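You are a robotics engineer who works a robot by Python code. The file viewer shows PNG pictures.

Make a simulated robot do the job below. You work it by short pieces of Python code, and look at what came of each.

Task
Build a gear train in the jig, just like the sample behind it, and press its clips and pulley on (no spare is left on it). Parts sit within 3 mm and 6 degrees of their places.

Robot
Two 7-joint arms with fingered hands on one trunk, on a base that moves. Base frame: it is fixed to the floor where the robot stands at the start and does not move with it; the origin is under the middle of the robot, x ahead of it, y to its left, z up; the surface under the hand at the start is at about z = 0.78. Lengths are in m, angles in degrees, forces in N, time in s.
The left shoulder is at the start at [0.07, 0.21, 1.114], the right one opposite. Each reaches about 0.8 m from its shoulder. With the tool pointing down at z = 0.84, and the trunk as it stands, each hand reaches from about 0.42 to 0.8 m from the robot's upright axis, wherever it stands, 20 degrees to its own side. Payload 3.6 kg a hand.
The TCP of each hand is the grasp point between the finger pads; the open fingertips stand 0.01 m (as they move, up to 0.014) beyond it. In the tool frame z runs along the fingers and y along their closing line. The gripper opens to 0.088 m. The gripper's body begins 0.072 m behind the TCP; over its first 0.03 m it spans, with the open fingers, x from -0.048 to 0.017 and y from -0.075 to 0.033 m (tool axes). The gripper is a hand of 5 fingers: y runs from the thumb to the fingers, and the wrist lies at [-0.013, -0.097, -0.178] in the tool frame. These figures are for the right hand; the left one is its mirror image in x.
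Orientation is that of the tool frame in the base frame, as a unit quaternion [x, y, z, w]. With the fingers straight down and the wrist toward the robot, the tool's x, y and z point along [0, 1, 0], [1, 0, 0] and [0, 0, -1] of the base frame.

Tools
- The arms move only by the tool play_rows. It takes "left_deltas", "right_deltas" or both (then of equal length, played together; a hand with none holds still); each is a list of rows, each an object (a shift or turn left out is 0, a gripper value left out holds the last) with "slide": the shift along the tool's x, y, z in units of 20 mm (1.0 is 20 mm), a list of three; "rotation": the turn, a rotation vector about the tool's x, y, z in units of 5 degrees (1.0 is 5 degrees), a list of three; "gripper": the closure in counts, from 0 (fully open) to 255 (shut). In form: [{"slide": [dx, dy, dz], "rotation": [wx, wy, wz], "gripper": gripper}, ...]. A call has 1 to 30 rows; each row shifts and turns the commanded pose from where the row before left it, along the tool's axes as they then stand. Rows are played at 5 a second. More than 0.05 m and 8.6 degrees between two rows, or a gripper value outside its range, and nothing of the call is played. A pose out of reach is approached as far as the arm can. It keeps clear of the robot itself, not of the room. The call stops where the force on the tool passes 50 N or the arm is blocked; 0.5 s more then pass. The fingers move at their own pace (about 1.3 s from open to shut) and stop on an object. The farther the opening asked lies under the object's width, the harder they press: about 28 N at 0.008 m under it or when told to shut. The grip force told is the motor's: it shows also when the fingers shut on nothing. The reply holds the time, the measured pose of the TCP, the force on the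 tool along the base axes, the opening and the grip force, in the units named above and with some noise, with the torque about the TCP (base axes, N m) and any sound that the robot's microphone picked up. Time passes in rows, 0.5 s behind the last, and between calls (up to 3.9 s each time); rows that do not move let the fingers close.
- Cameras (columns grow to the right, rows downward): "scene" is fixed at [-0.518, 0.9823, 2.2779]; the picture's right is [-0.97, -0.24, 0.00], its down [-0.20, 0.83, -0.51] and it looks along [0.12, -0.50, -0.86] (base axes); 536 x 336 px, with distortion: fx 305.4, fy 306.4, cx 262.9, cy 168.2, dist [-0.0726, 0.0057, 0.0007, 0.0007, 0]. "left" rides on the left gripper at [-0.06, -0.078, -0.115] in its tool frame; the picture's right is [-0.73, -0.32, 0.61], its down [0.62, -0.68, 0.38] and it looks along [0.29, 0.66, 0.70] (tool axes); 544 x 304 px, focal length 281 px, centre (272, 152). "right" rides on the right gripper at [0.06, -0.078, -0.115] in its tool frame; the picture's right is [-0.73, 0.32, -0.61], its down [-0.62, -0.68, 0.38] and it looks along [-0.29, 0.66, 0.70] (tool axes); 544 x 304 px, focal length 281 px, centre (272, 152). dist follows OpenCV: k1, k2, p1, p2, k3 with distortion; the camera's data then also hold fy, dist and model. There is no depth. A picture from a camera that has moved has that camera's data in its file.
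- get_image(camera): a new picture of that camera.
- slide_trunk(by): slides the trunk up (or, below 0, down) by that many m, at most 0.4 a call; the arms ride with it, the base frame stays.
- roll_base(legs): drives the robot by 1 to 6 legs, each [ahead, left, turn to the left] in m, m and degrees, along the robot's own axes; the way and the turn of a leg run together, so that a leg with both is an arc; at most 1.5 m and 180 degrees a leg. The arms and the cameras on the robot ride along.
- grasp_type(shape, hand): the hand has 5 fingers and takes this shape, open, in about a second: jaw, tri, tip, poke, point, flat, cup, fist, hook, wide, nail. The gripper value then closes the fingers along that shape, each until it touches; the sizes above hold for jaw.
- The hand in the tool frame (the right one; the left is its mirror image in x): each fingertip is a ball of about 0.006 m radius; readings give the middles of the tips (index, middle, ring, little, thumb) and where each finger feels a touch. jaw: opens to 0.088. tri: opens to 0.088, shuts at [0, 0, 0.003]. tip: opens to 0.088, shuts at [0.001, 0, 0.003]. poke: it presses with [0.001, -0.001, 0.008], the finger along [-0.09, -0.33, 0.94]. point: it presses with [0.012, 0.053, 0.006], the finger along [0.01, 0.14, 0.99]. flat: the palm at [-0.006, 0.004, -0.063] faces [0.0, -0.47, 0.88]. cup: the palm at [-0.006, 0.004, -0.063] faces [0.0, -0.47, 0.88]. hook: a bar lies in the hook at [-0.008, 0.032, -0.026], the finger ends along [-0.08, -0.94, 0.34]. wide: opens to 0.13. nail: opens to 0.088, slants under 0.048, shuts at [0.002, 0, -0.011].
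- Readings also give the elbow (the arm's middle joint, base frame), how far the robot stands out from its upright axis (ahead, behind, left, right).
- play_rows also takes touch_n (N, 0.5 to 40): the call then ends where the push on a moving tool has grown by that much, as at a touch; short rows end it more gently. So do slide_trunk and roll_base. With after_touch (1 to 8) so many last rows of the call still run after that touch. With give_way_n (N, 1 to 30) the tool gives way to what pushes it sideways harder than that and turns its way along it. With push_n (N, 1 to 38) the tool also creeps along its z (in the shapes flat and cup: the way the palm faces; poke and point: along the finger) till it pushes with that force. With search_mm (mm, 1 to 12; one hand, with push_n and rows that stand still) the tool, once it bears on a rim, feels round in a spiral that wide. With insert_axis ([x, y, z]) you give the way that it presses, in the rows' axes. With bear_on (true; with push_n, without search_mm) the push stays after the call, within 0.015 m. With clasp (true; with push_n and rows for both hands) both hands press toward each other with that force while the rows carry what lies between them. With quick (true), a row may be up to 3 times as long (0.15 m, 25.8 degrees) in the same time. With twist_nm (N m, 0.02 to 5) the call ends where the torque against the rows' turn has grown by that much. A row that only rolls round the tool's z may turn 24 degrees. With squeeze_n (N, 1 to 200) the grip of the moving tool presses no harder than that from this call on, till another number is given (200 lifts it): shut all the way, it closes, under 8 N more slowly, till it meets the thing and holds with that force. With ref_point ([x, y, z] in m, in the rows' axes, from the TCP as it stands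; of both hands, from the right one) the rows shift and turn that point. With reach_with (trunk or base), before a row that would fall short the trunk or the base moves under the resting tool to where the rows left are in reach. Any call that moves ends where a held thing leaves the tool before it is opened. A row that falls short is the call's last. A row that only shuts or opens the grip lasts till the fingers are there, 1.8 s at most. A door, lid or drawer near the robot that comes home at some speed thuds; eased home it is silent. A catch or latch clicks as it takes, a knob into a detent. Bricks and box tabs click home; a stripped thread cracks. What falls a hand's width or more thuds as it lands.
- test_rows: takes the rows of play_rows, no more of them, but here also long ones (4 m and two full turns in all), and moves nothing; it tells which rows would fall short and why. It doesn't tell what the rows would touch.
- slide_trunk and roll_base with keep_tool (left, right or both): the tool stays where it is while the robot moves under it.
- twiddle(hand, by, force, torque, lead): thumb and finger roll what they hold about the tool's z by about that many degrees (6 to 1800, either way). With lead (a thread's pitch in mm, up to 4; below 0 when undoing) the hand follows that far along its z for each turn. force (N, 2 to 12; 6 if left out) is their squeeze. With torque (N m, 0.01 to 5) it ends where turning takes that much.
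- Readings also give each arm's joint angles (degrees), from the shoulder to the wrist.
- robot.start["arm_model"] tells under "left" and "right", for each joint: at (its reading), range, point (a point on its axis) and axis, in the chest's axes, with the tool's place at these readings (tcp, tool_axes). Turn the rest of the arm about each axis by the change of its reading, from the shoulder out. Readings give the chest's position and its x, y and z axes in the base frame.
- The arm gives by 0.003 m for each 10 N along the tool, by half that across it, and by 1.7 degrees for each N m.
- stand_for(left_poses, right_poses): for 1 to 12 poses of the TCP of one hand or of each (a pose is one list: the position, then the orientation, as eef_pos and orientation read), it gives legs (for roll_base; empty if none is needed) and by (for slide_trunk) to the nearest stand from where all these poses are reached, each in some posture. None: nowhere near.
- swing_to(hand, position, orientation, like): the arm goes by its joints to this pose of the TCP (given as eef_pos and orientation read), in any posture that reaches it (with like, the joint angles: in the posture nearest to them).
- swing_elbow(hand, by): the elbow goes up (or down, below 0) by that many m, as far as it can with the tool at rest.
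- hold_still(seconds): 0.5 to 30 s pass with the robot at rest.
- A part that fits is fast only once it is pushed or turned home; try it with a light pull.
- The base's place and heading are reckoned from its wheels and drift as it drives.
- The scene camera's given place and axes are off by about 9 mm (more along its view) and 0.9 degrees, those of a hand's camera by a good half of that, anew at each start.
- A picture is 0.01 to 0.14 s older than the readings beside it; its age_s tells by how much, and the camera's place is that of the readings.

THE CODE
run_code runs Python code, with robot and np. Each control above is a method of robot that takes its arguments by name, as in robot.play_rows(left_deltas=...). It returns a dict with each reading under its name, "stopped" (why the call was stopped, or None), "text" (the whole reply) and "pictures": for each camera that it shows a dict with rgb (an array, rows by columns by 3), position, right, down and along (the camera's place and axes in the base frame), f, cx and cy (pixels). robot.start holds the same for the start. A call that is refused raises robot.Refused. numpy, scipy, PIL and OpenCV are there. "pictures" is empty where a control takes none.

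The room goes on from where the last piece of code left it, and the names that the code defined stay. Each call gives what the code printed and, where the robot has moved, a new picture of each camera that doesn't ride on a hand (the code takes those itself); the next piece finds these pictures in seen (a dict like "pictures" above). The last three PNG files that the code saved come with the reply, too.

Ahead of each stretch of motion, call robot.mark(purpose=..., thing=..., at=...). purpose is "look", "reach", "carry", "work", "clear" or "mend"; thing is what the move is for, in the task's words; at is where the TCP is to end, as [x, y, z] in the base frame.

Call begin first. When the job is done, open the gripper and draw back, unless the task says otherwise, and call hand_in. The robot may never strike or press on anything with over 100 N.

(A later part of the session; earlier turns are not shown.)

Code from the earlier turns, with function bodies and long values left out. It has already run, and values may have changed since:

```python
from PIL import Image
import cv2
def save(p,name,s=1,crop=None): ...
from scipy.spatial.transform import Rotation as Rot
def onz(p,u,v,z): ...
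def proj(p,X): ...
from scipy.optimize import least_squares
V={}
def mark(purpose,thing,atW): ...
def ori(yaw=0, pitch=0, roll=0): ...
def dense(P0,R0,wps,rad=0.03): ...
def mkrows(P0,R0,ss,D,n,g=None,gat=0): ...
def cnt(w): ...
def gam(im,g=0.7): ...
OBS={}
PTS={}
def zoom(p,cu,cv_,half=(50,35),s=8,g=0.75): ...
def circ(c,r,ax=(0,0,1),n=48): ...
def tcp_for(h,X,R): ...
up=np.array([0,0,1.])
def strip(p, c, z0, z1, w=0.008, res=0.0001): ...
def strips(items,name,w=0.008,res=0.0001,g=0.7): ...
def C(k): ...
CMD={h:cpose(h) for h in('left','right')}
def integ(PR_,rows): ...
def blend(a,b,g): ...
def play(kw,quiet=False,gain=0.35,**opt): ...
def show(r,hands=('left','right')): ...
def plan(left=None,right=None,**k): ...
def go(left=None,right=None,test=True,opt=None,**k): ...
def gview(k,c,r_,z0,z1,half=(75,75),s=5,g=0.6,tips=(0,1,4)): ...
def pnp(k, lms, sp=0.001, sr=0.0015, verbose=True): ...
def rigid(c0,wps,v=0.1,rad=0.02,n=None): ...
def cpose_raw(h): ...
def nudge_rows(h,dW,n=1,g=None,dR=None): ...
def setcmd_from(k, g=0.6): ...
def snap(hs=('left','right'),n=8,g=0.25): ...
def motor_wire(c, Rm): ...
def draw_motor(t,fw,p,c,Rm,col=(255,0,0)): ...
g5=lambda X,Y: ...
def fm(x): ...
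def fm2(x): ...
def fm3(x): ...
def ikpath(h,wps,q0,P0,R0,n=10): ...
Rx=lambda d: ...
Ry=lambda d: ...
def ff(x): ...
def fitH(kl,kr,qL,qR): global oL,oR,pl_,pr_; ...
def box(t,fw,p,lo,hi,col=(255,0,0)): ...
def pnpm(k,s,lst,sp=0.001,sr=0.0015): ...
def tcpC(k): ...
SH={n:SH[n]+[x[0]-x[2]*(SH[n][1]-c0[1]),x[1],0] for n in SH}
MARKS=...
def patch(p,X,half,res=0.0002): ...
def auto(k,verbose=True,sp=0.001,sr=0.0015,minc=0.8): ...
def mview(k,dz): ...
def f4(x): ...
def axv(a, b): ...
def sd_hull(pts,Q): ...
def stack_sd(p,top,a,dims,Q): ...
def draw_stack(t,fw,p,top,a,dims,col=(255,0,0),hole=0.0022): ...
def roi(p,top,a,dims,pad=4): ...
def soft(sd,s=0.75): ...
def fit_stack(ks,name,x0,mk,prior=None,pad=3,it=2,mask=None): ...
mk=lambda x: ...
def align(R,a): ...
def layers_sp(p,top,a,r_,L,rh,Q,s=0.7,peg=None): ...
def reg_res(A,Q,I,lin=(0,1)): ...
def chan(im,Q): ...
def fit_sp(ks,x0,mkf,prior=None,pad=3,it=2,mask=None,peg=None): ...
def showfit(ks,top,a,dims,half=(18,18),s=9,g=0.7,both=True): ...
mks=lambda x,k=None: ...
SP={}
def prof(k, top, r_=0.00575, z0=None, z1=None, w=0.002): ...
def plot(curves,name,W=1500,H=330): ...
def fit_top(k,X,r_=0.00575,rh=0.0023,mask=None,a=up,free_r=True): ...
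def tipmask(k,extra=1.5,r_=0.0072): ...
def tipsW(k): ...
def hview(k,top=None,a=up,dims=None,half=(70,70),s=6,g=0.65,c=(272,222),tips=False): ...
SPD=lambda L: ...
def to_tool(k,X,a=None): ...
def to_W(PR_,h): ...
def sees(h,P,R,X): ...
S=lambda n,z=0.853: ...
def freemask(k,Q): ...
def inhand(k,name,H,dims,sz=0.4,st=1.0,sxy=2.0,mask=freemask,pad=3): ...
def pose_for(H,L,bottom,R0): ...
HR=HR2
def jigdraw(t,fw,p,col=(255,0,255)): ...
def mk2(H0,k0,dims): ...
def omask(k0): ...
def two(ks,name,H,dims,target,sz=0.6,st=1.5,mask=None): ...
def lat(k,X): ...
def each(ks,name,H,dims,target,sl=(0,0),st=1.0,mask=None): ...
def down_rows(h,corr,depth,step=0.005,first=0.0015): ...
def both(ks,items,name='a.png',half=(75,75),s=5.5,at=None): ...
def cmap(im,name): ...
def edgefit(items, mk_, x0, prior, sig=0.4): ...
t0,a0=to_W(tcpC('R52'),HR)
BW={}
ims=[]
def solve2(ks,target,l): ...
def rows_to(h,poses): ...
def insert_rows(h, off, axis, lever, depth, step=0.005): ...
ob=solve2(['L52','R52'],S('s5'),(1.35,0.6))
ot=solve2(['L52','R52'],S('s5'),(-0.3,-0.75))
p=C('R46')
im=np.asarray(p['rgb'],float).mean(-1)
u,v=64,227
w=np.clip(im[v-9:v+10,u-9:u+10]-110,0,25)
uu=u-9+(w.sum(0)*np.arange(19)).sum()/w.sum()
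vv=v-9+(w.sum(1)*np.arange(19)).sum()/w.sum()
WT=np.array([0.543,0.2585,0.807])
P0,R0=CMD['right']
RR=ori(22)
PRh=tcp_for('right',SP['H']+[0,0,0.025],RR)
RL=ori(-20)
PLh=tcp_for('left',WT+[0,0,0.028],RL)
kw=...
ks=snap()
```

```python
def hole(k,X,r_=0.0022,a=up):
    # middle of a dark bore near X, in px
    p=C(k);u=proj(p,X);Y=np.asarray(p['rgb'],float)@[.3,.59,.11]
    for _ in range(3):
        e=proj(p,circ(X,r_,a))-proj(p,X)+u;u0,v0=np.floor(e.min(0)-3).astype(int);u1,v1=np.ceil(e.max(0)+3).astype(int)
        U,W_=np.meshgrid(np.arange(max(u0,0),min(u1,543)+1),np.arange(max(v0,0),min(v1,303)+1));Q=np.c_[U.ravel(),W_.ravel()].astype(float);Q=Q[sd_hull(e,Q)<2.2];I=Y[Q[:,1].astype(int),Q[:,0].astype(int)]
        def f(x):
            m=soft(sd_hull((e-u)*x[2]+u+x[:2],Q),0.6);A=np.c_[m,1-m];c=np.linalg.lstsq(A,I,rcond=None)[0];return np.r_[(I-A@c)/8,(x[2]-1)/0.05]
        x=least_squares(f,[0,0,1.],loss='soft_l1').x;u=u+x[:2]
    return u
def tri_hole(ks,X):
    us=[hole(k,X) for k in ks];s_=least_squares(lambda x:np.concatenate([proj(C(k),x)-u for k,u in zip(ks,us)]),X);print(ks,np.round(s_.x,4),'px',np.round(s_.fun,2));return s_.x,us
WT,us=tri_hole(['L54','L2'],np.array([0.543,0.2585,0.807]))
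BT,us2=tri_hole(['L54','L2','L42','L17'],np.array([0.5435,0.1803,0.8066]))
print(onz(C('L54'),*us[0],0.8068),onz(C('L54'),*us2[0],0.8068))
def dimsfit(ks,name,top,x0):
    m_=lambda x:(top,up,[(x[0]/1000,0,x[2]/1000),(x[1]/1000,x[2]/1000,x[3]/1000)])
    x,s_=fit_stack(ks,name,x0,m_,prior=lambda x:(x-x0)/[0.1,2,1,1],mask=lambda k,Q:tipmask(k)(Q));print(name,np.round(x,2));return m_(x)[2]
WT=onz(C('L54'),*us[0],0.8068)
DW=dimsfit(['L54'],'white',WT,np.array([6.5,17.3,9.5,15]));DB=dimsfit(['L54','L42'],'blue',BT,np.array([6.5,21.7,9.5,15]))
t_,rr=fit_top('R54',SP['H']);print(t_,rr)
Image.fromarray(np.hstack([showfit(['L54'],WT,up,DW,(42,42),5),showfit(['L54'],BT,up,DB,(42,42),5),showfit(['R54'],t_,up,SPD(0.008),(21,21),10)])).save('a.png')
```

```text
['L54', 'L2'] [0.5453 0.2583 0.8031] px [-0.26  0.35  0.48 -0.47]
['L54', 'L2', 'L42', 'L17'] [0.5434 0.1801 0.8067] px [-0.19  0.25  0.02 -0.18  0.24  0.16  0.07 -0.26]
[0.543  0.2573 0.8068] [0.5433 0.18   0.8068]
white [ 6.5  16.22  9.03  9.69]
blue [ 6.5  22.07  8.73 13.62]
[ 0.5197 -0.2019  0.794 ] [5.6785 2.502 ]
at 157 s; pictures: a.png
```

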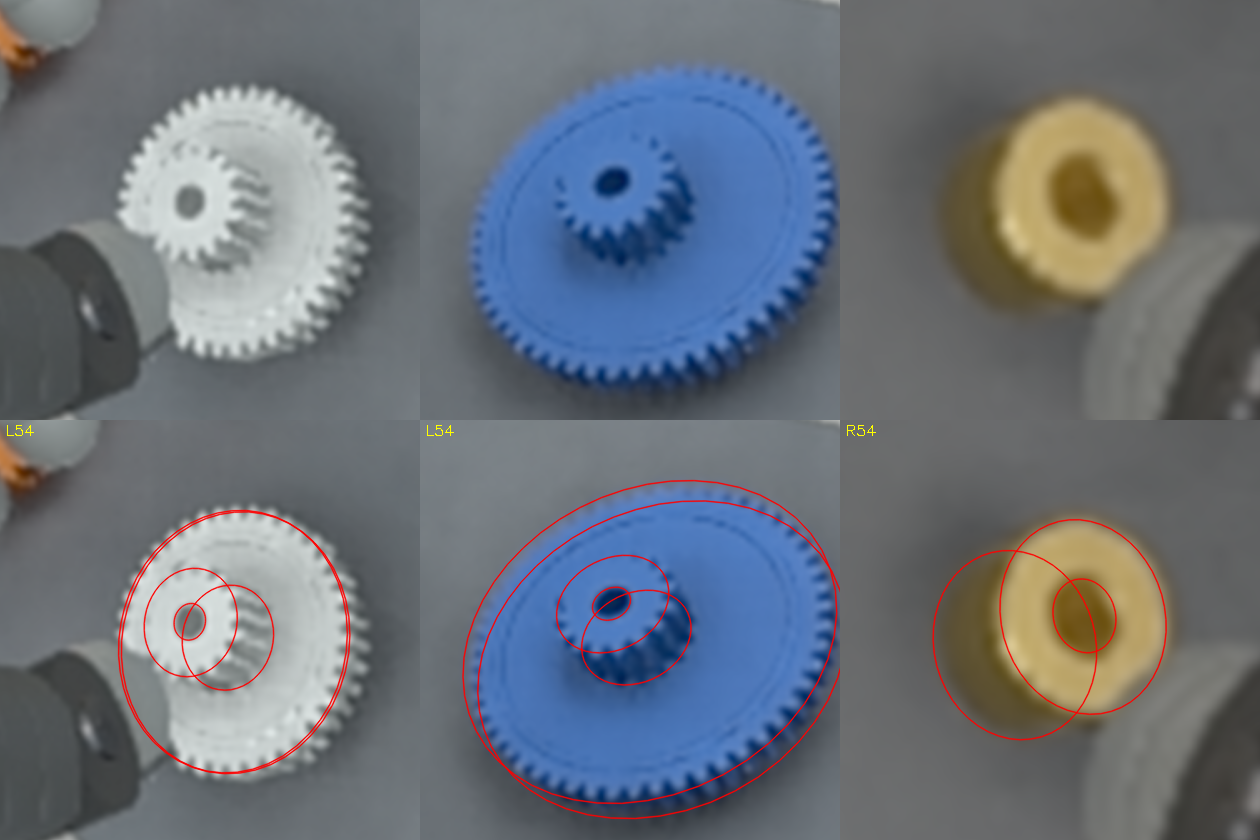

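```python
setcmd_from('L54');setcmd_from('R54')
DW=[(0.0065,0,0.0097),(0.0168,0.0097,0.015)];DB=[(0.0065,0,0.0097),(0.0213,0.0097,0.015)]
SP['H']=t_.copy()
PL=tcp_for('left',WT-[0,0,0.002],RL)-RL@[0,0.0005,0];PR=tcp_for('right',SP['H'],RR)+RR@[0,0.0008,0];PR[2]=0.7995
mark('reach','spacer and white gear',PR-[0,0,0.0035])
r=go(left=[(PL,RL)],right=[(PR,RR)],v=0.05)
r=play({'right_deltas':nudge_rows('right',[0,0,-0.0045],4)},touch_n=2)
ks=snap()
for k in ks: auto(k)
Image.fromarray(np.hstack([hview(ks[0],WT,up,DW),hview(ks[1],SP['H'],up,SPD(0.008),tips=True)])).save('a.png')
print(tcpC(ks[0])[0]-PL,tcpC(ks[1])[0]-PR,tipsW(ks[1]))
```

```text
L54 marks-cmd [ 0.5 -0.3 -0.6]
R54 marks-cmd [ 0.7 -0.1  0.4]
   left rest-cmd mm [-2.1  0.2  0.9]   right rest-cmd mm [ 1.  -1.5 -0.3]
left P [0.5404 0.2577 0.8084] [-19.7   0.   -0. ] F [-0.  -0.5  0.6] w 0.0214 gf 0.1 q [ 58.  62. -73. 104.  56. -49.  29.]
right P [ 0.5204 -0.2035  0.7992] [22.  -0.2  0.2] F [-0.1 -0.4  0.9] w 0.0157 gf 0.1 q [  94.   55. -122.  109. -133.   35. -123.]
t 158.4 []

right P [ 0.5189 -0.2025  0.7983] [22.  -0.1  0.1] F [ 0.8 -0.5  0.5] w 0.0167 gf 0.1 q [  94.   55. -122.  109. -133.   36. -122.]
t 159.9 ["stopped in row 4 (right hand): the force on the tool changed by as much as was asked; the commanded pose now lies on the row's line, as far along as the tool got"]
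views ['L55', 'R55']
L55 fix [-0.1 -0.3 -0.7 -0.1  1.3  0.5] {'jfl': (0.95, 0.1), 'mLfr': (0.97, 0.3)}
R55 fix [ 0.4  0.1 -0.3 -0.1 -0.4  1.9] {'jfr': (0.97, 0.2), 'jnr': (0.85, 0.4), 'mRfl': (0.96, 0.1), 'bR': (0.92, 0.5), 'mRnl': (0.99, 0.2)}
[-0.0014 -0.0002 -0.0004] [ 0.0001 -0.0001 -0.0019] [[ 0.5301 -0.1895  0.7949]
 [ 0.5364 -0.2031  0.793 ]
 [ 0.5057 -0.2082  0.7949]]
at 160 s; pictures: scene, a.png
```

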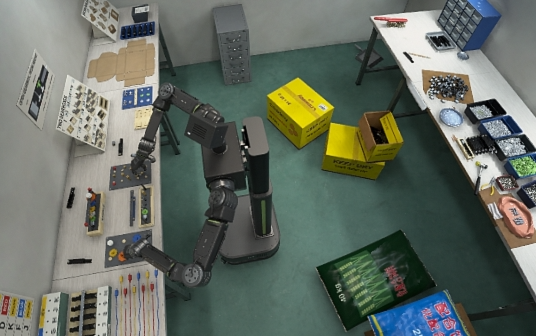

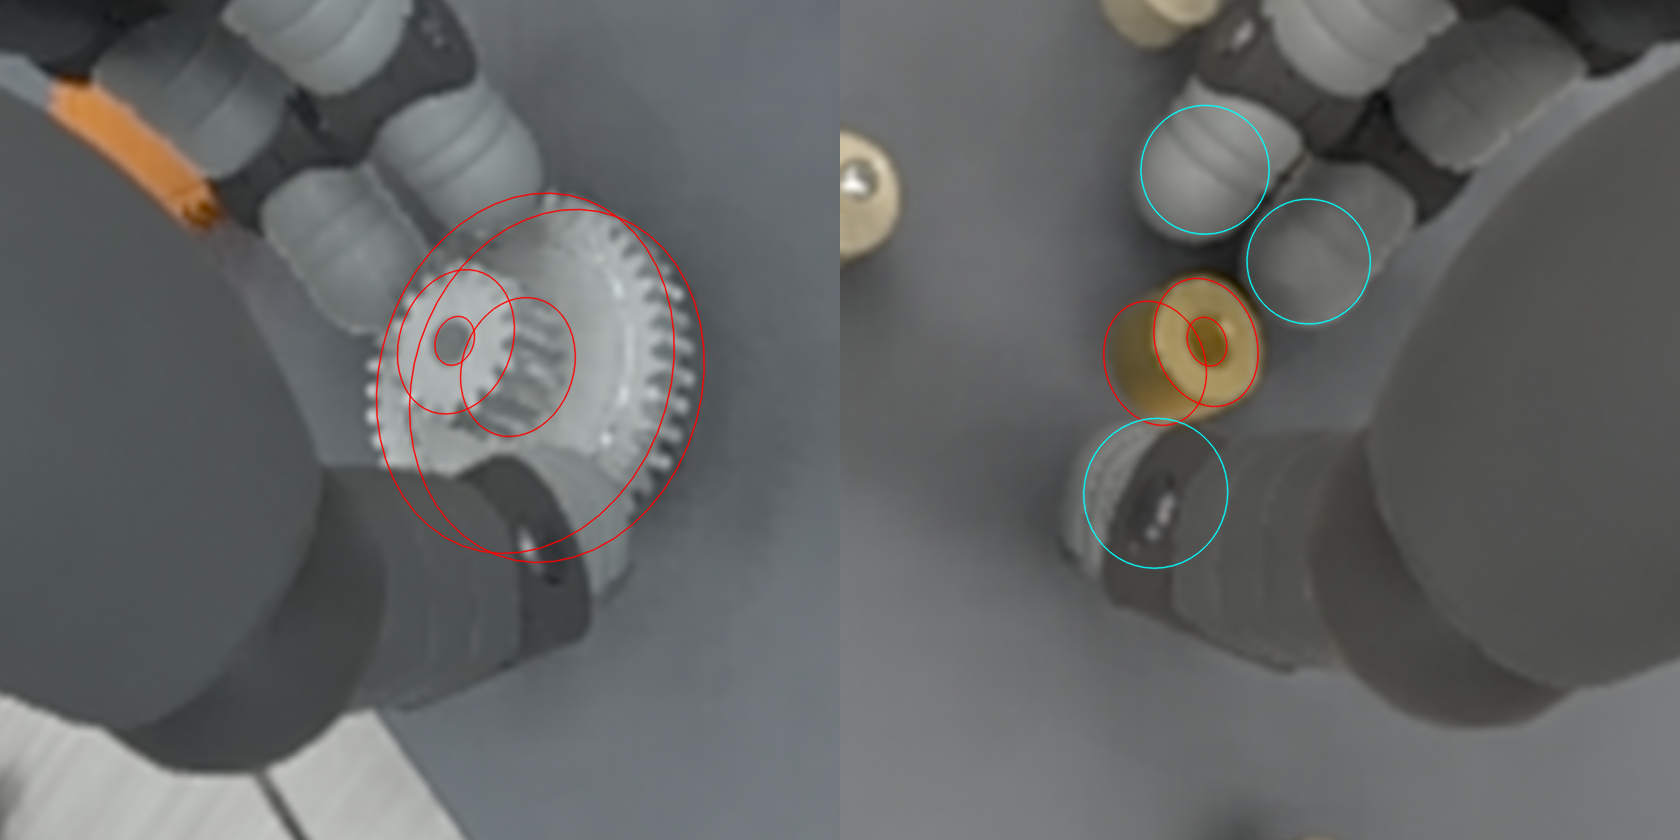

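```python
setcmd_from('L55',0.8);setcmd_from('R55')
dl=PL-CMD['left'][0];dl[2]=0
kw={'left_deltas':nudge_rows('left',dl,1,255),'right_deltas':nudge_rows('right',[0,0,-0.0007],1,255)}
r=play(kw,squeeze_n=4.5)
ks=snap()
for k in ks: auto(k)
Image.fromarray(np.hstack([hview(ks[0],WT,up,DW),hview(ks[1],SP['H'],up,SPD(0.008))])).save('a.png')
print(tcpC(ks[0])[0]-PL,tcpC(ks[1])[0]-PR)
HL=to_tool(ks[0],WT,up);HR=to_tool(ks[1],SP['H'],up);print(HL,HR)
```

```text
L55 marks-cmd [-0.6 -0.2 -0.7]
R55 marks-cmd [ 0.5  0.2 -0.1]
   left rest-cmd mm [-1.5  0.3  1.6]   right rest-cmd mm [-0.5  0.1  1.1]
left P [0.541  0.2578 0.8088] [-19.7  -0.   -0. ] F [ 0.3  0.3 -1.1] w 0.0056 gf 3.3 q [ 58.  62. -73. 103.  56. -49.  29.]
   tips [[-0.0079, 0.0078, 0.0026], [0.0071, 0.0087, 0.0029], [0.0002, -0.0101, 0.0031]] touch [[-0.0044, 0.005, 0.0032], [0.005, 0.0057, 0.0035], None, None, [0.0012, -0.0057, 0.0027]]
right P [ 0.5188 -0.2021  0.7981] [22.  -0.1  0.1] F [-0.6 -1.1  3. ] w 0.0009 gf 4.5 q [  94.   55. -122.  109. -133.   36. -122.]
   tips [[0.0072, 0.0082, 0.0041], [-0.007, 0.007, 0.0038], [-0.0002, -0.0087, 0.0022]] touch [[0.0045, 0.0045, 0.0046], [-0.0051, 0.0044, 0.0035], None, None, [0.0016, -0.0074, 0.0061]]
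t 161.6 []
views ['L56', 'R56']
L56 fix [ 0.  -0.1 -0.5 -0.   0.8  0.4] {'jfl': (0.98, 0.1), 'mLfr': (0.94, 0.2)}
R56 fix [ 0.3  0.3 -0.2 -0.  -0.4  1.7] {'jfr': (0.98, 0.2), 'jnr': (0.85, 0.4), 'mRfl': (0.98, 0.1), 'bR': (0.99, 0.5), 'mRnl': (0.99, 0.2)}
[-0.0009  0.0001  0.    ] [ 0.0001  0.0003 -0.0021]
(array([0.0002, 0.0014, 0.0007]), array([-0.0006, -0.0017, -1.    ])) (array([-0.0002,  0.0002,  0.0034]), array([-0.0029,  0.0016, -1.    ]))
at 162 s; pictures: scene, a.png
```

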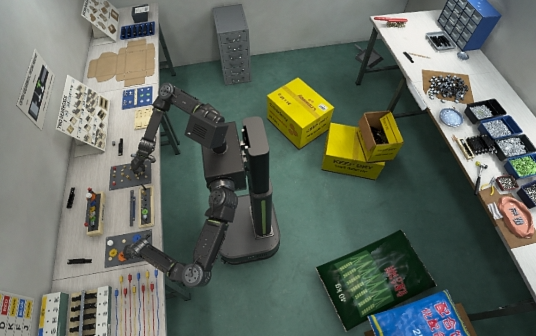

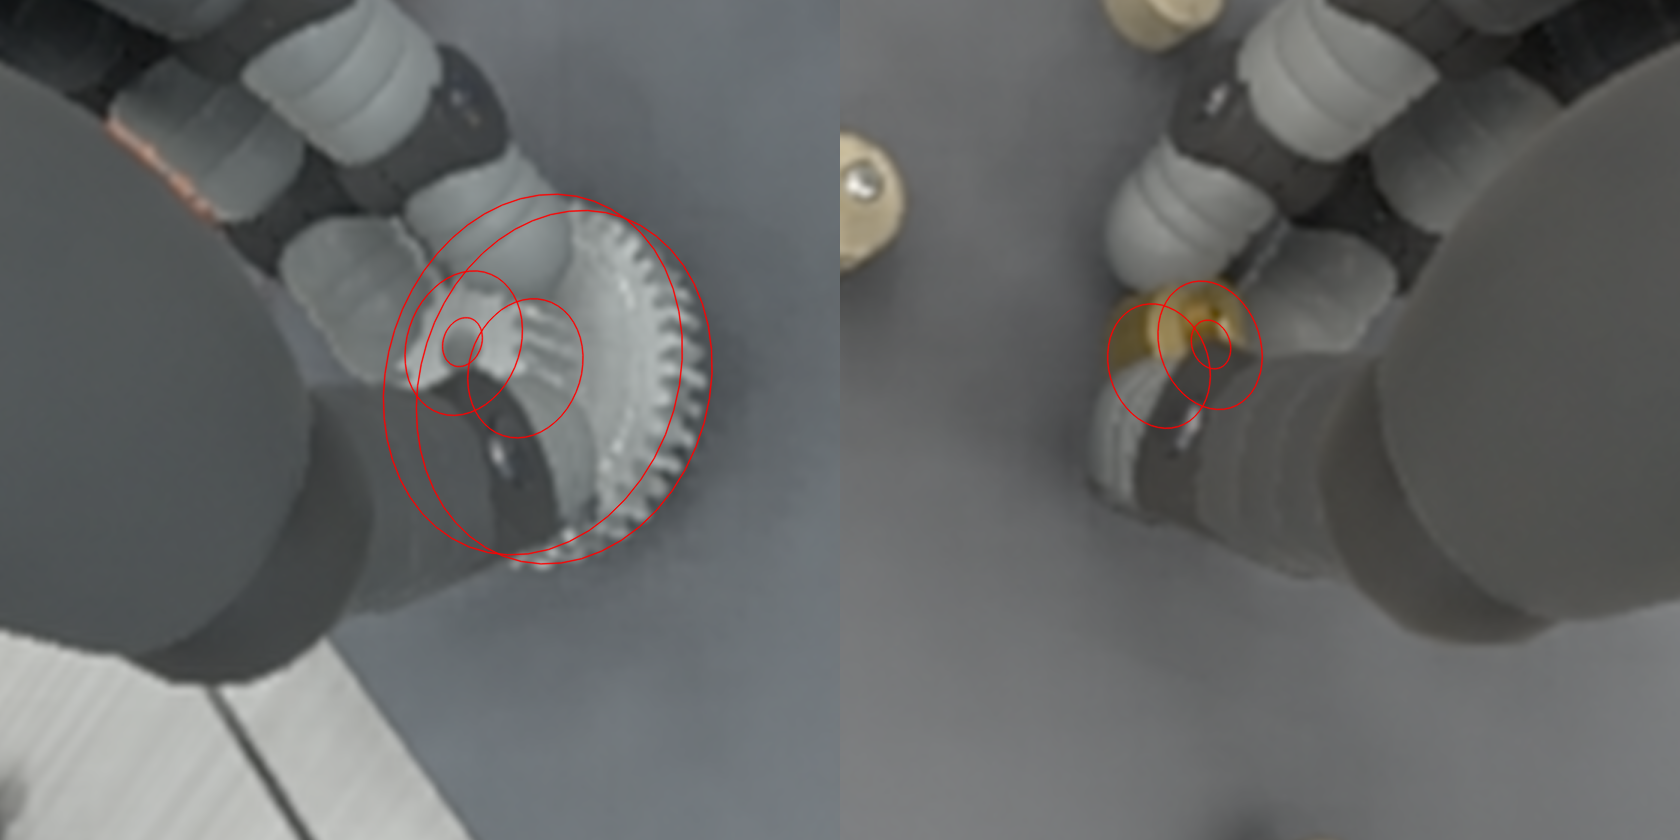

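```python
mark('carry','spacer and white gear',CMD['right'][0]+[0,0,0.02])
r=go(left=[(CMD['left'][0]+[0,0,0.022],CMD['left'][1])],right=[(CMD['right'][0]+[0,0,0.02],CMD['right'][1])],v=0.03)
ks=snap()
for k in ks: auto(k)
Image.fromarray(np.hstack([hview(ks[0],*to_W(tcpC(ks[0]),HL),DW,half=(42,42),s=10,c=(285,215)),hview(ks[1],*to_W(tcpC(ks[1]),HR),SPD(0.008),half=(42,42),s=10,c=(259,215))])).save('a.png')
```

```text
left rest-cmd mm [0.7 1.4 0.6]   right rest-cmd mm [ 0.7 -0.5 -0.5]
left P [0.5427 0.259  0.8304] [-19.8  -0.1  -0.2] F [-0.2 -0.  -1.2] w 0.0048 gf 4.5 q [ 60.  62. -72. 105.  58. -51.  28.]
   tips [[-0.0079, 0.0078, 0.0026], [0.0071, 0.0087, 0.0029], [0.0002, -0.0101, 0.0031]] touch [[-0.0041, 0.0047, 0.0024], [0.0053, 0.0046, 0.0027], None, None, [0.0009, -0.0045, 0.0035]]
right P [ 0.5198 -0.2027  0.8168] [22.  -0.1  0.1] F [ 0.1  0.4 -0.1] w 0.0018 gf 4.4 q [  96.   56. -121.  111. -130.   37. -124.]
   tips [[0.0073, 0.0078, 0.0035], [-0.007, 0.007, 0.0038], [-0.0002, -0.0087, 0.0022]] touch [[0.004, 0.0055, 0.003], [-0.0049, 0.0055, 0.0043], None, None, [0.0004, -0.0037, 0.0026]]
t 163.3 []
views ['L57', 'R57']
L57 fix [ 0.6 -0.3 -0.7 -0.   0.5 -0. ] {'jfl': (0.98, 0.1), 'mLfr': (0.95, 0.2)}
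R57 fix [-0.7 -0.3 -1.  -0.4 -0.3  1.2] {'jfr': (0.98, 0.1), 'jnr': (0.86, 0.4), 'mRfl': (0.98, 0.1), 'bR': (0.95, 0.5), 'mRnl': (0.99, 0.1)}
at 163 s; pictures: scene, a.png
```

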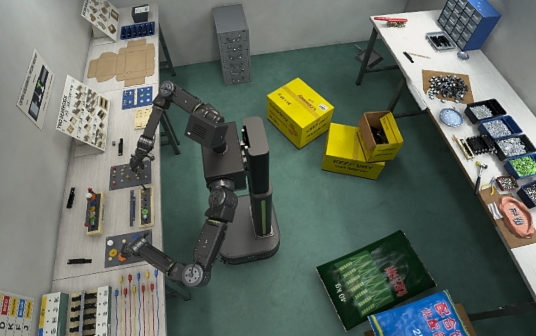

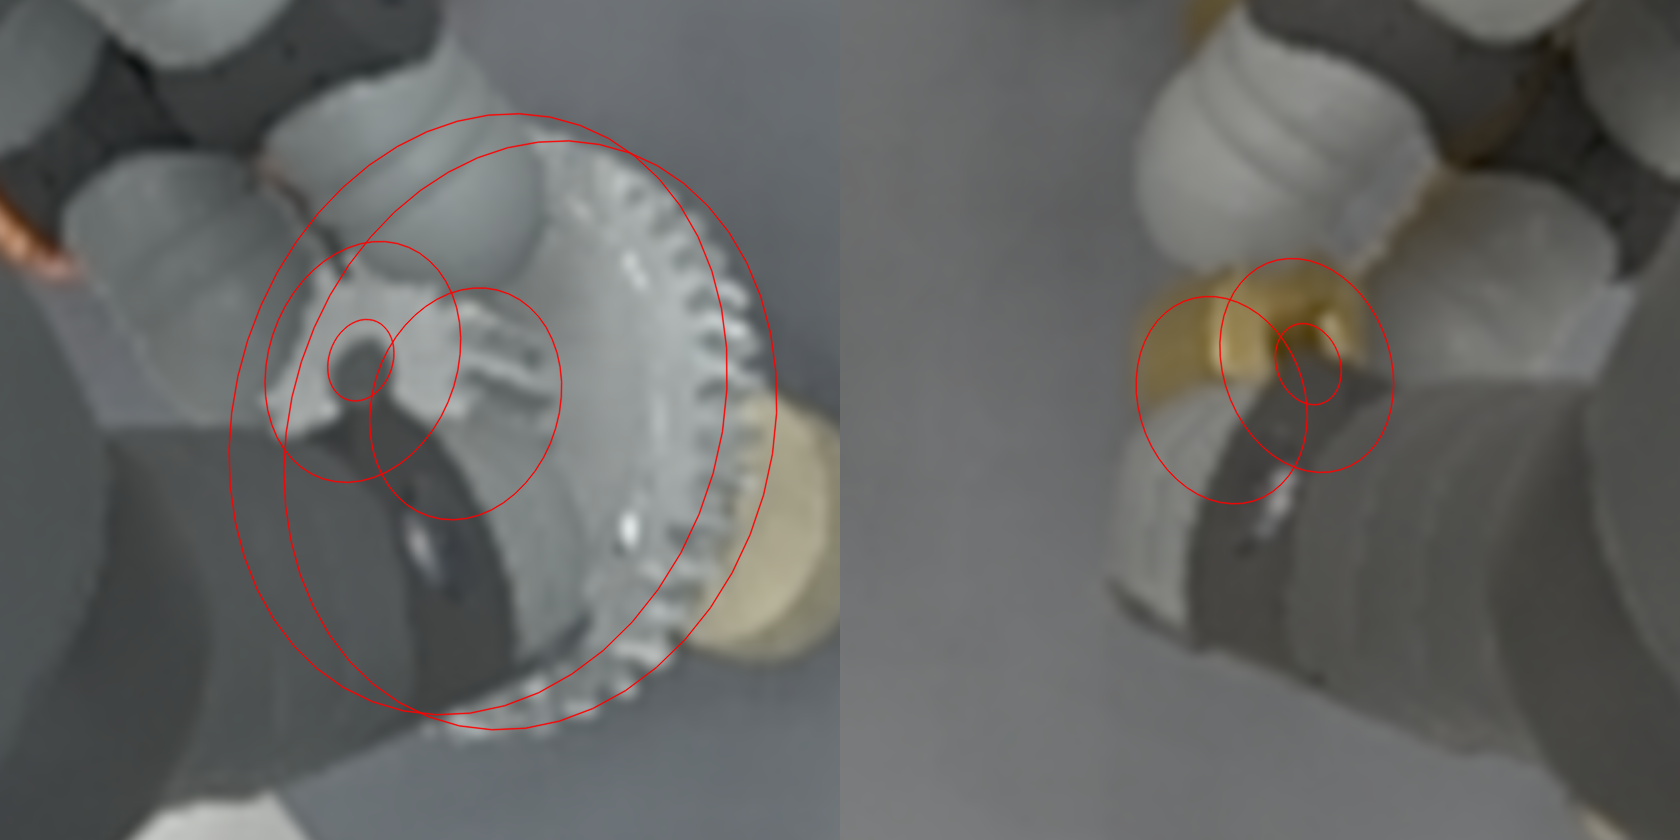

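```python
HR=(HR[0]+[0.0006,0.0003,0],HR[1])
PR,RR=pose_for(HR,0.008,S('s2',0.8565),ori(28))
mark('carry','spacer',PR)
P1=CMD['right'][0]
kw=plan(left=[(np.array([0.535,0.23,0.88]),ori(-26)),(np.array([0.512,0.16,0.895]),ori(-33))],right=[(np.array([0.522,-0.175,0.888]),ori(24)),(np.array([0.505,-0.01,0.888]),RR),(PR+[0,0,0.01],RR),(PR,RR)],v=0.14,rad=0.02)
print(robot.test_rows(**kw)['text'][:30]);r=play(kw)
ks=snap()
for k in ks: auto(k)
both(ks,[(*to_W(tcpC(ks[1]),HR),SPD(0.008)),(S('s2'),up,[(0.0017,0,0.051)],(255,0,255),0)],at=S('s2',0.855),half=(45,45),s=9)
strips([(k,SH['s2'],0.825,0.88) for k in ks],'b.png',w=0.014,res=0.00007)
```

```text
every row is in reach
left fin
   left rest-cmd mm [ 1.2 -0.3  0.1]   right rest-cmd mm [-0.8  1.  -0. ]
left P [0.5132 0.1597 0.8951] [-32.9  -0.   -0.1] F [ 0.4 -0.4  0.7] w 0.0049 gf 5.0 q [ 67.  55. -70. 115.  62. -62.  28.]
   tips [[-0.0079, 0.0078, 0.0026], [0.0071, 0.0087, 0.0029], [-0.0016, -0.0101, 0.0031]] touch [[-0.0044, 0.005, 0.003], [0.0046, 0.006, 0.0028], None, None, [0.0, -0.005, 0.0032]]
right P [0.4976 0.0263 0.8678] [28.2 -0.1 -0.2] F [-0.8  0.4  0.1] w 0.0007 gf 4.8 q [  98.   22. -112.  108. -127.   54. -105.]
   tips [[0.0073, 0.0078, 0.0035], [-0.0077, 0.0062, 0.0034], [-0.0005, -0.0089, 0.003]] touch [[0.0043, 0.0057, 0.0029], [-0.0042, 0.0043, 0.0038], None, None, [-0.0002, -0.0043, 0.0028]]
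t 166.7 []
views ['L58', 'R58']
L58 fix [-0.5 -0.2 -0.7  0.8  0.3  1.7] {'jfl': (0.91, 0.2), 'jnl': (0.93, 0.3), 'mLnr': (0.98, 0.3), 'mLfl': (0.9, 0.3), 'b1': (0.99, 0.1), 'b2': (0.98, 0.1), 'b3': (0.98, 0.1), 'bL': (0.93, 0.4)}
R58 fix [ 0.1  0.1 -0.8  0.1  0.3 -0.5] {'jnl': (0.88, 0.1), 'mLnr': (0.97, 0.1), 'mLfr': (0.96, 0.1), 'mRfl': (0.98, 0.4), 'b5': (0.95, 0.2), 'bL': (0.98, 0.0)}
at 167 s; pictures: scene, a.png, b.png
```

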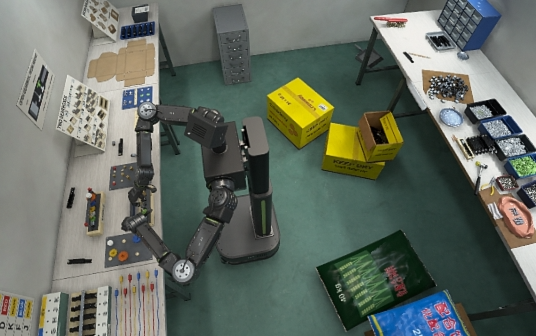

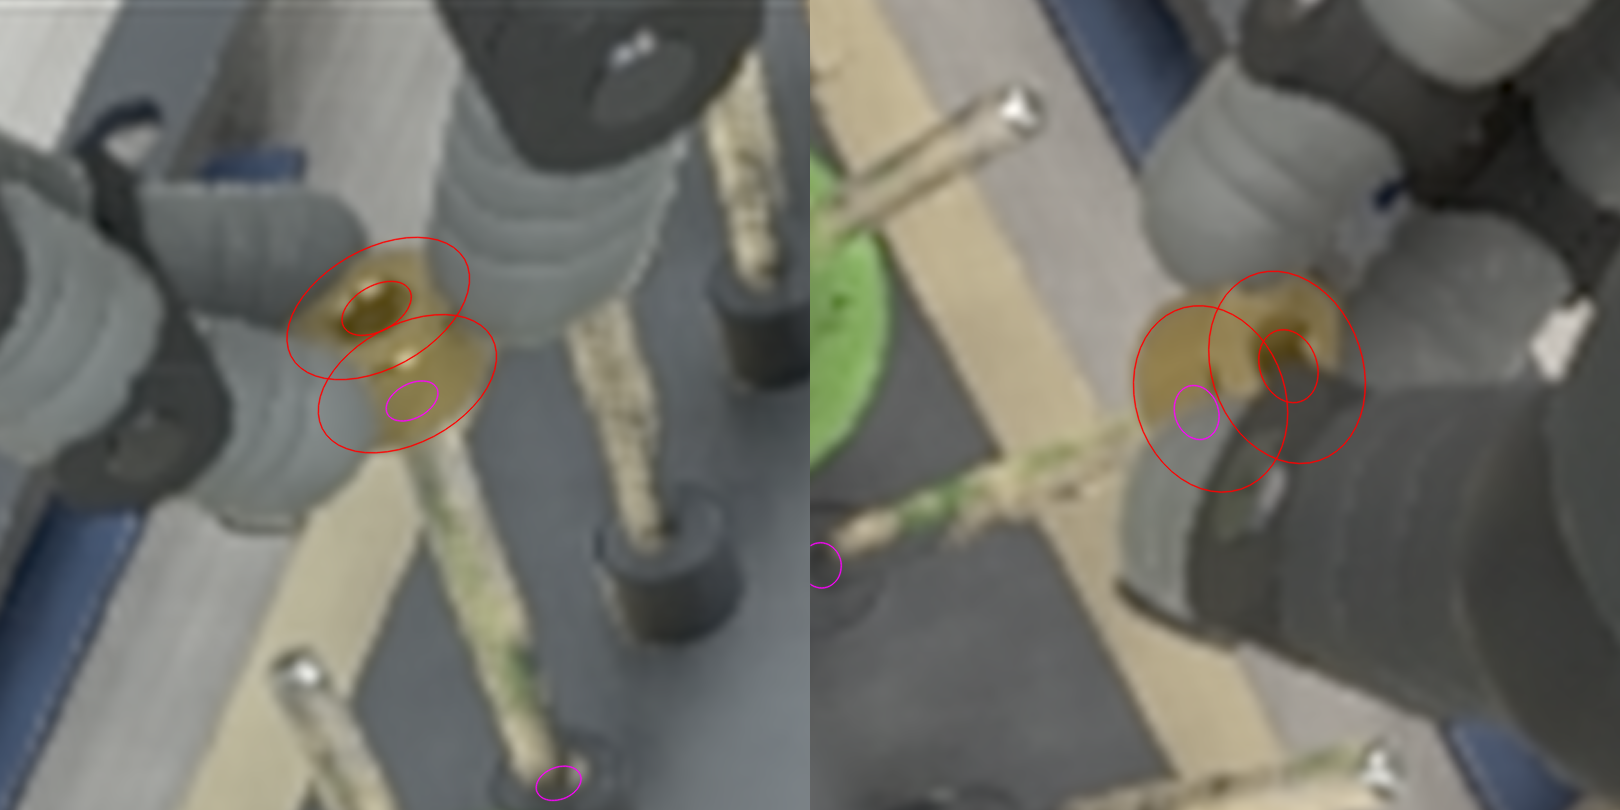

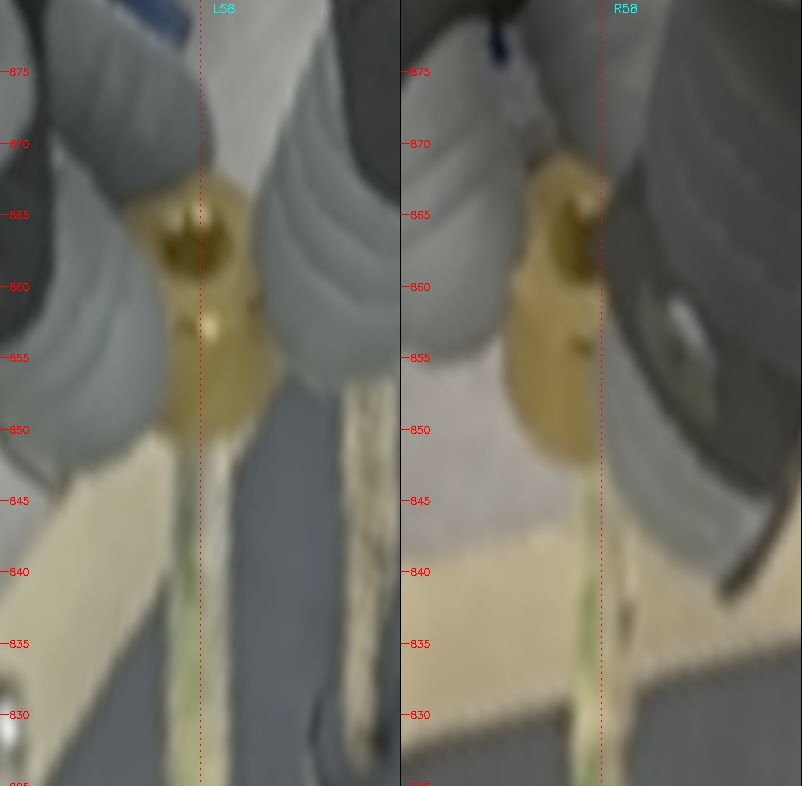

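```python
ob=solve2(ks,S('s2'),(-0.1,-1.3));print(ob)
mark('carry','spacer',np.r_[SH['s2'][:2],0.836])
r=play({'right_deltas':insert_rows('right',ob,up,0.0115,0.032)},touch_n=2.5)
ks=snap()
for k in ks: auto(k)
both(ks,[],at=S('s2',0.83),half=(60,60),s=7)
```

```text
[-0.0009  0.0015  0.    ]
   right rest-cmd mm [-0.1 -0.4  0.5]
right P [0.4989 0.0237 0.8364] [28.2 -0.1 -0.2] F [0.3 0.3 0.4] w 0.0005 gf 4.8 q [  94.   22. -114.  106. -132.   52. -104.]
   tips [[0.0084, 0.0083, 0.0039], [-0.0077, 0.0062, 0.0034], [-0.0005, -0.0089, 0.003]] touch [[0.0044, 0.0056, 0.004], [-0.0038, 0.0046, 0.0043], None, None, [-0.0013, -0.0045, 0.0025]]
t 169.3 []
views ['L59', 'R59']
L59 fix [-0.9 -0.2 -0.7  0.6  0.3  2.2] {'jfl': (0.96, 0.2), 'jnl': (0.96, 0.2), 'mLnr': (0.98, 0.4), 'mLfl': (0.98, 0.3), 'b1': (0.99, 0.0), 'b2': (0.99, 0.0), 'bL': (0.98, 0.5)}
R59 fix [-0.3  0.  -0.4 -0.1  0.6  0.3] {'jnl': (0.97, 0.1), 'mLnr': (0.99, 0.1), 'mLfr': (0.94, 0.2), 'bL': (0.97, 0.1)}
at 169 s; pictures: scene, a.png
```

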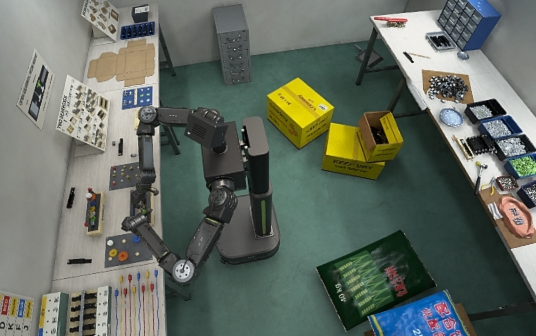

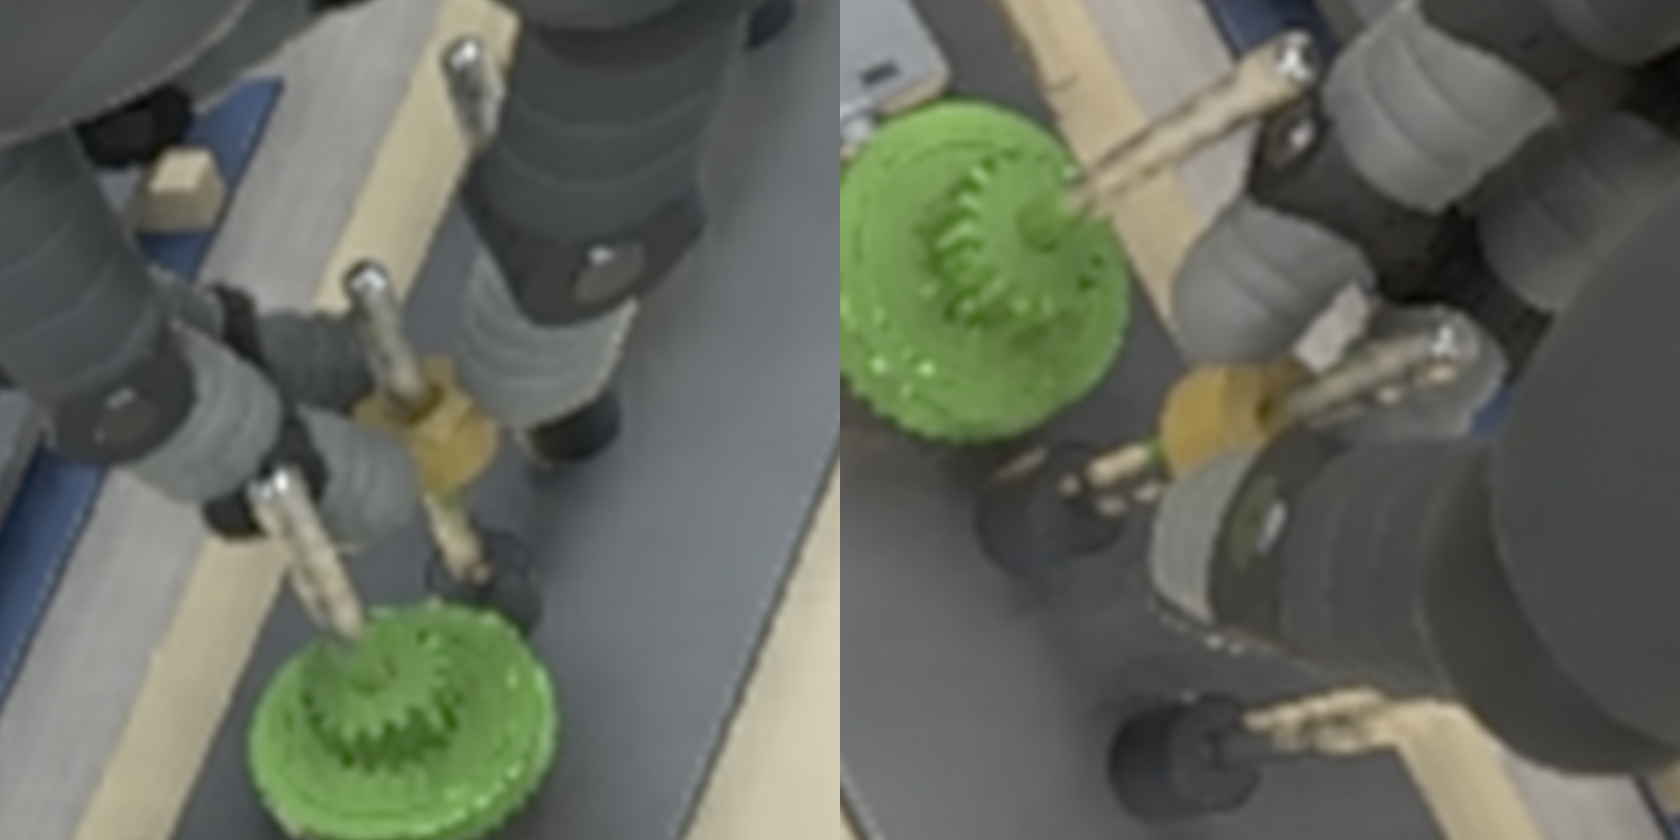

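```python
setcmd_from('L59');setcmd_from('R59')
mark('clear','spacer',CMD['right'][0]+[0,0,0.04])
r=play({'right_deltas':[{'gripper':cnt(0.017)}]},squeeze_n=4)
HL=(HL[0]+[0,-0.0006,0],HL[1])
def swap(hin,Hin,L,n,yaw,zb=0.8565,zwait=0.9,dy=0.135,g=None,v=0.12,yw=33):
    # hand hin brings its part over shaft n, while the other rises from its shaft and draws aside
    ho='right' if hin=='left' else 'left';sg=1 if ho=='left' else -1
    P0,R0=CMD[ho];Pi,Ri=pose_for(Hin,L,S(n,zb),ori(yaw))
    wo=[(np.r_[P0[:2],0.878],R0),(np.array([0.509,SH[n][1]+sg*dy,zwait]),ori(-sg*yw))]
    wi=[(CMD[hin][0]+[0,-sg*0.0,0.001],CMD[hin][1]),(Pi+[0.002,-sg*0.012,0.014],Ri),(Pi,Ri)]
    kw=plan(**{ho:wo,hin:wi},v=v,rad=0.012,**({('gl' if ho=='left' else 'gr'):g,'gat':0.6} if g is not None else {}))
    # let the incoming hand start later, so that the two keep apart
    n_=len(kw[hin+'_deltas']);P_,R_=CMD[hin];ss,D=dense(P_,R_,wi[1:],0.012);lag=min(4,n_//3)
    kw[hin+'_deltas']=[{} for _ in range(lag)]+mkrows(P_,R_,ss,D,n_-lag+2)
    kw[ho+'_deltas']=kw[ho+'_deltas']+[{},{}]
    return kw,Pi
def gapcheck(kw):
    out=[]
    for i in range(1,len(kw['left_deltas'])+1):
        a=integ(CMD['left'],kw['left_deltas'][:i])[0];b=integ(CMD['right'],kw['right_deltas'][:i])[0];out.append(int((a[1]-b[1])*1000))
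    return out
kw,Pi=swap('left',HL,0.015,'s2',-28);print(gapcheck(kw),robot.test_rows(**kw)['text'][:30])
```

```text
L59 marks-cmd [-0.8  0.1 -0.7]
R59 marks-cmd [-0.4 -0.  -0.3]
   right rest-cmd mm [ 0.1 -0.2  0.5]
right P [0.4988 0.0238 0.8363] [28.2 -0.1 -0.2] F [ 0.3 -0.   0. ] w 0.0152 gf 0.0 q [  94.   22. -114.  106. -132.   52. -103.]
t 171.2 []
[136, 136, 136, 146, 156, 159, 162, 164, 164, 157, 145, 137, 135] every row is in reach
left fin
at 171 s; pictures: scene
```

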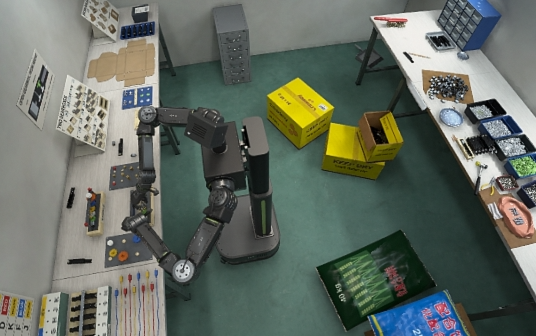

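```python
ks=snap()
for k in ks: auto(k,verbose=False)
both(ks,[(S('s2',0.81),up,SPD(0.008))],at=S('s2',0.82),half=(50,50),s=7)
```

```text
views ['L60', 'R60']
at 171 s; pictures: a.png
```

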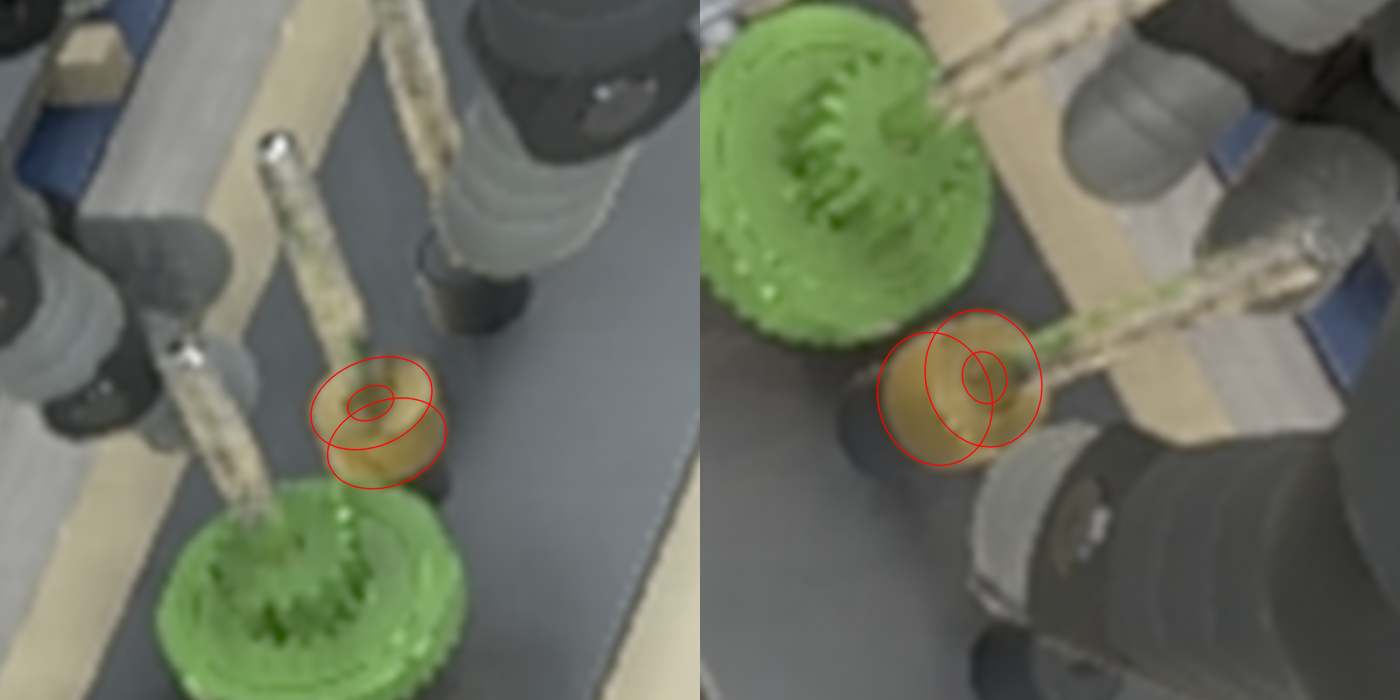

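```python
mark('carry','white gear',Pi)
r=play(kw)
ks=snap()
for k in ks: auto(k)
def strips2(items,name,w,res,rad=None):
    ims=[]
    for k,c,z0,z1 in items:
        im,ls,zs,e=strip(C(k),c,z0,z1,w,res);im=gam(im,0.7).copy();n=len(ls)//2
        for y in range(0,len(zs),6):
            im[y:y+2,n]=(255,0,0)
            for r_ in rad or []:
                for sg in(-1,1): im[y:y+1,n+sg*int(round(r_/res))]=(0,0,255)
        for z in np.arange(np.ceil(z0/0.005)*0.005,z1,0.005):
            r_=int(round((z1-z)/res));cv2.line(im,(0,r_),(8,r_),(255,0,0),1);cv2.putText(im,'%d'%round(z*1000),(9,r_+4),0,0.33,(255,0,0),1)
        cv2.putText(im,k,(n+12,12),0,0.4,(0,255,255),1);im[:,-1]=0;ims.append(im)
    Image.fromarray(np.hstack(ims)).save(name);print('middle columns',[i*len(ls)+len(ls)//2 for i in range(len(ims))],'mm/px',res*1000)
both(ks,[(*to_W(tcpC(ks[0]),HL),DW),(S('s2'),up,[(0.0017,0,0.051)],(255,0,255),0)],at=S('s2',0.858),half=(52,52),s=8)
strips2([(k,SH['s2'],0.815,0.885) for k in ks],'b.png',0.022,0.00007,[0.0168])
```

```text
left rest-cmd mm [ 0.7 -0.6 -1.1]   right rest-cmd mm [-1.1 -0.8 -0.8]
left P [0.4987 0.0254 0.8712] [-28.3   0.1   0.3] F [-0.3  0.1 -0.5] w 0.0068 gf 2.6 q [ 70.  34. -80. 113.  46. -71.  52.]
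   tips [[-0.0074, 0.0084, 0.0033], [0.0073, 0.0095, 0.003], [-0.0004, -0.0107, 0.002]] touch [[-0.0044, 0.0062, 0.0033], [0.0051, 0.0063, 0.0032], None, None, [0.0012, -0.0053, 0.0014]]
right P [ 0.5079 -0.11    0.8992] [32.7  0.1  0.3] F [ 0.2 -0.6  0.3] w 0.0152 gf 0.2 q [ 106.   46. -117.  116. -115.   43. -131.]
t 174.4 []
views ['L61', 'R61']
L61 fix [-0.4 -0.1 -0.6  0.1  0.1 -0.9] {'jnr': (0.89, 0.2), 'mRfl': (0.98, 0.9), 'b4': (0.99, 0.1), 'b5': (0.94, 0.2), 'bR': (0.97, 0.2), 'wB': (0.82, 0.5), 'mRnl': (0.81, 0.1)}
R61 fix [ 0.4 -0.  -0.5  1.  -0.7 -1.3] {'jfr': (0.87, 0.3), 'jnr': (0.92, 0.0), 'mLfr': (0.97, 0.3), 'b1': (0.99, 0.2), 'b2': (0.99, 0.2), 'b3': (0.99, 0.1), 'b4': (0.99, 0.1), 'b5': (0.98, 0.1), 'bR': (0.94, 0.1)}
middle columns [314, 943] mm/px 0.06999999999999999
at 174 s; pictures: scene, a.png, b.png
```

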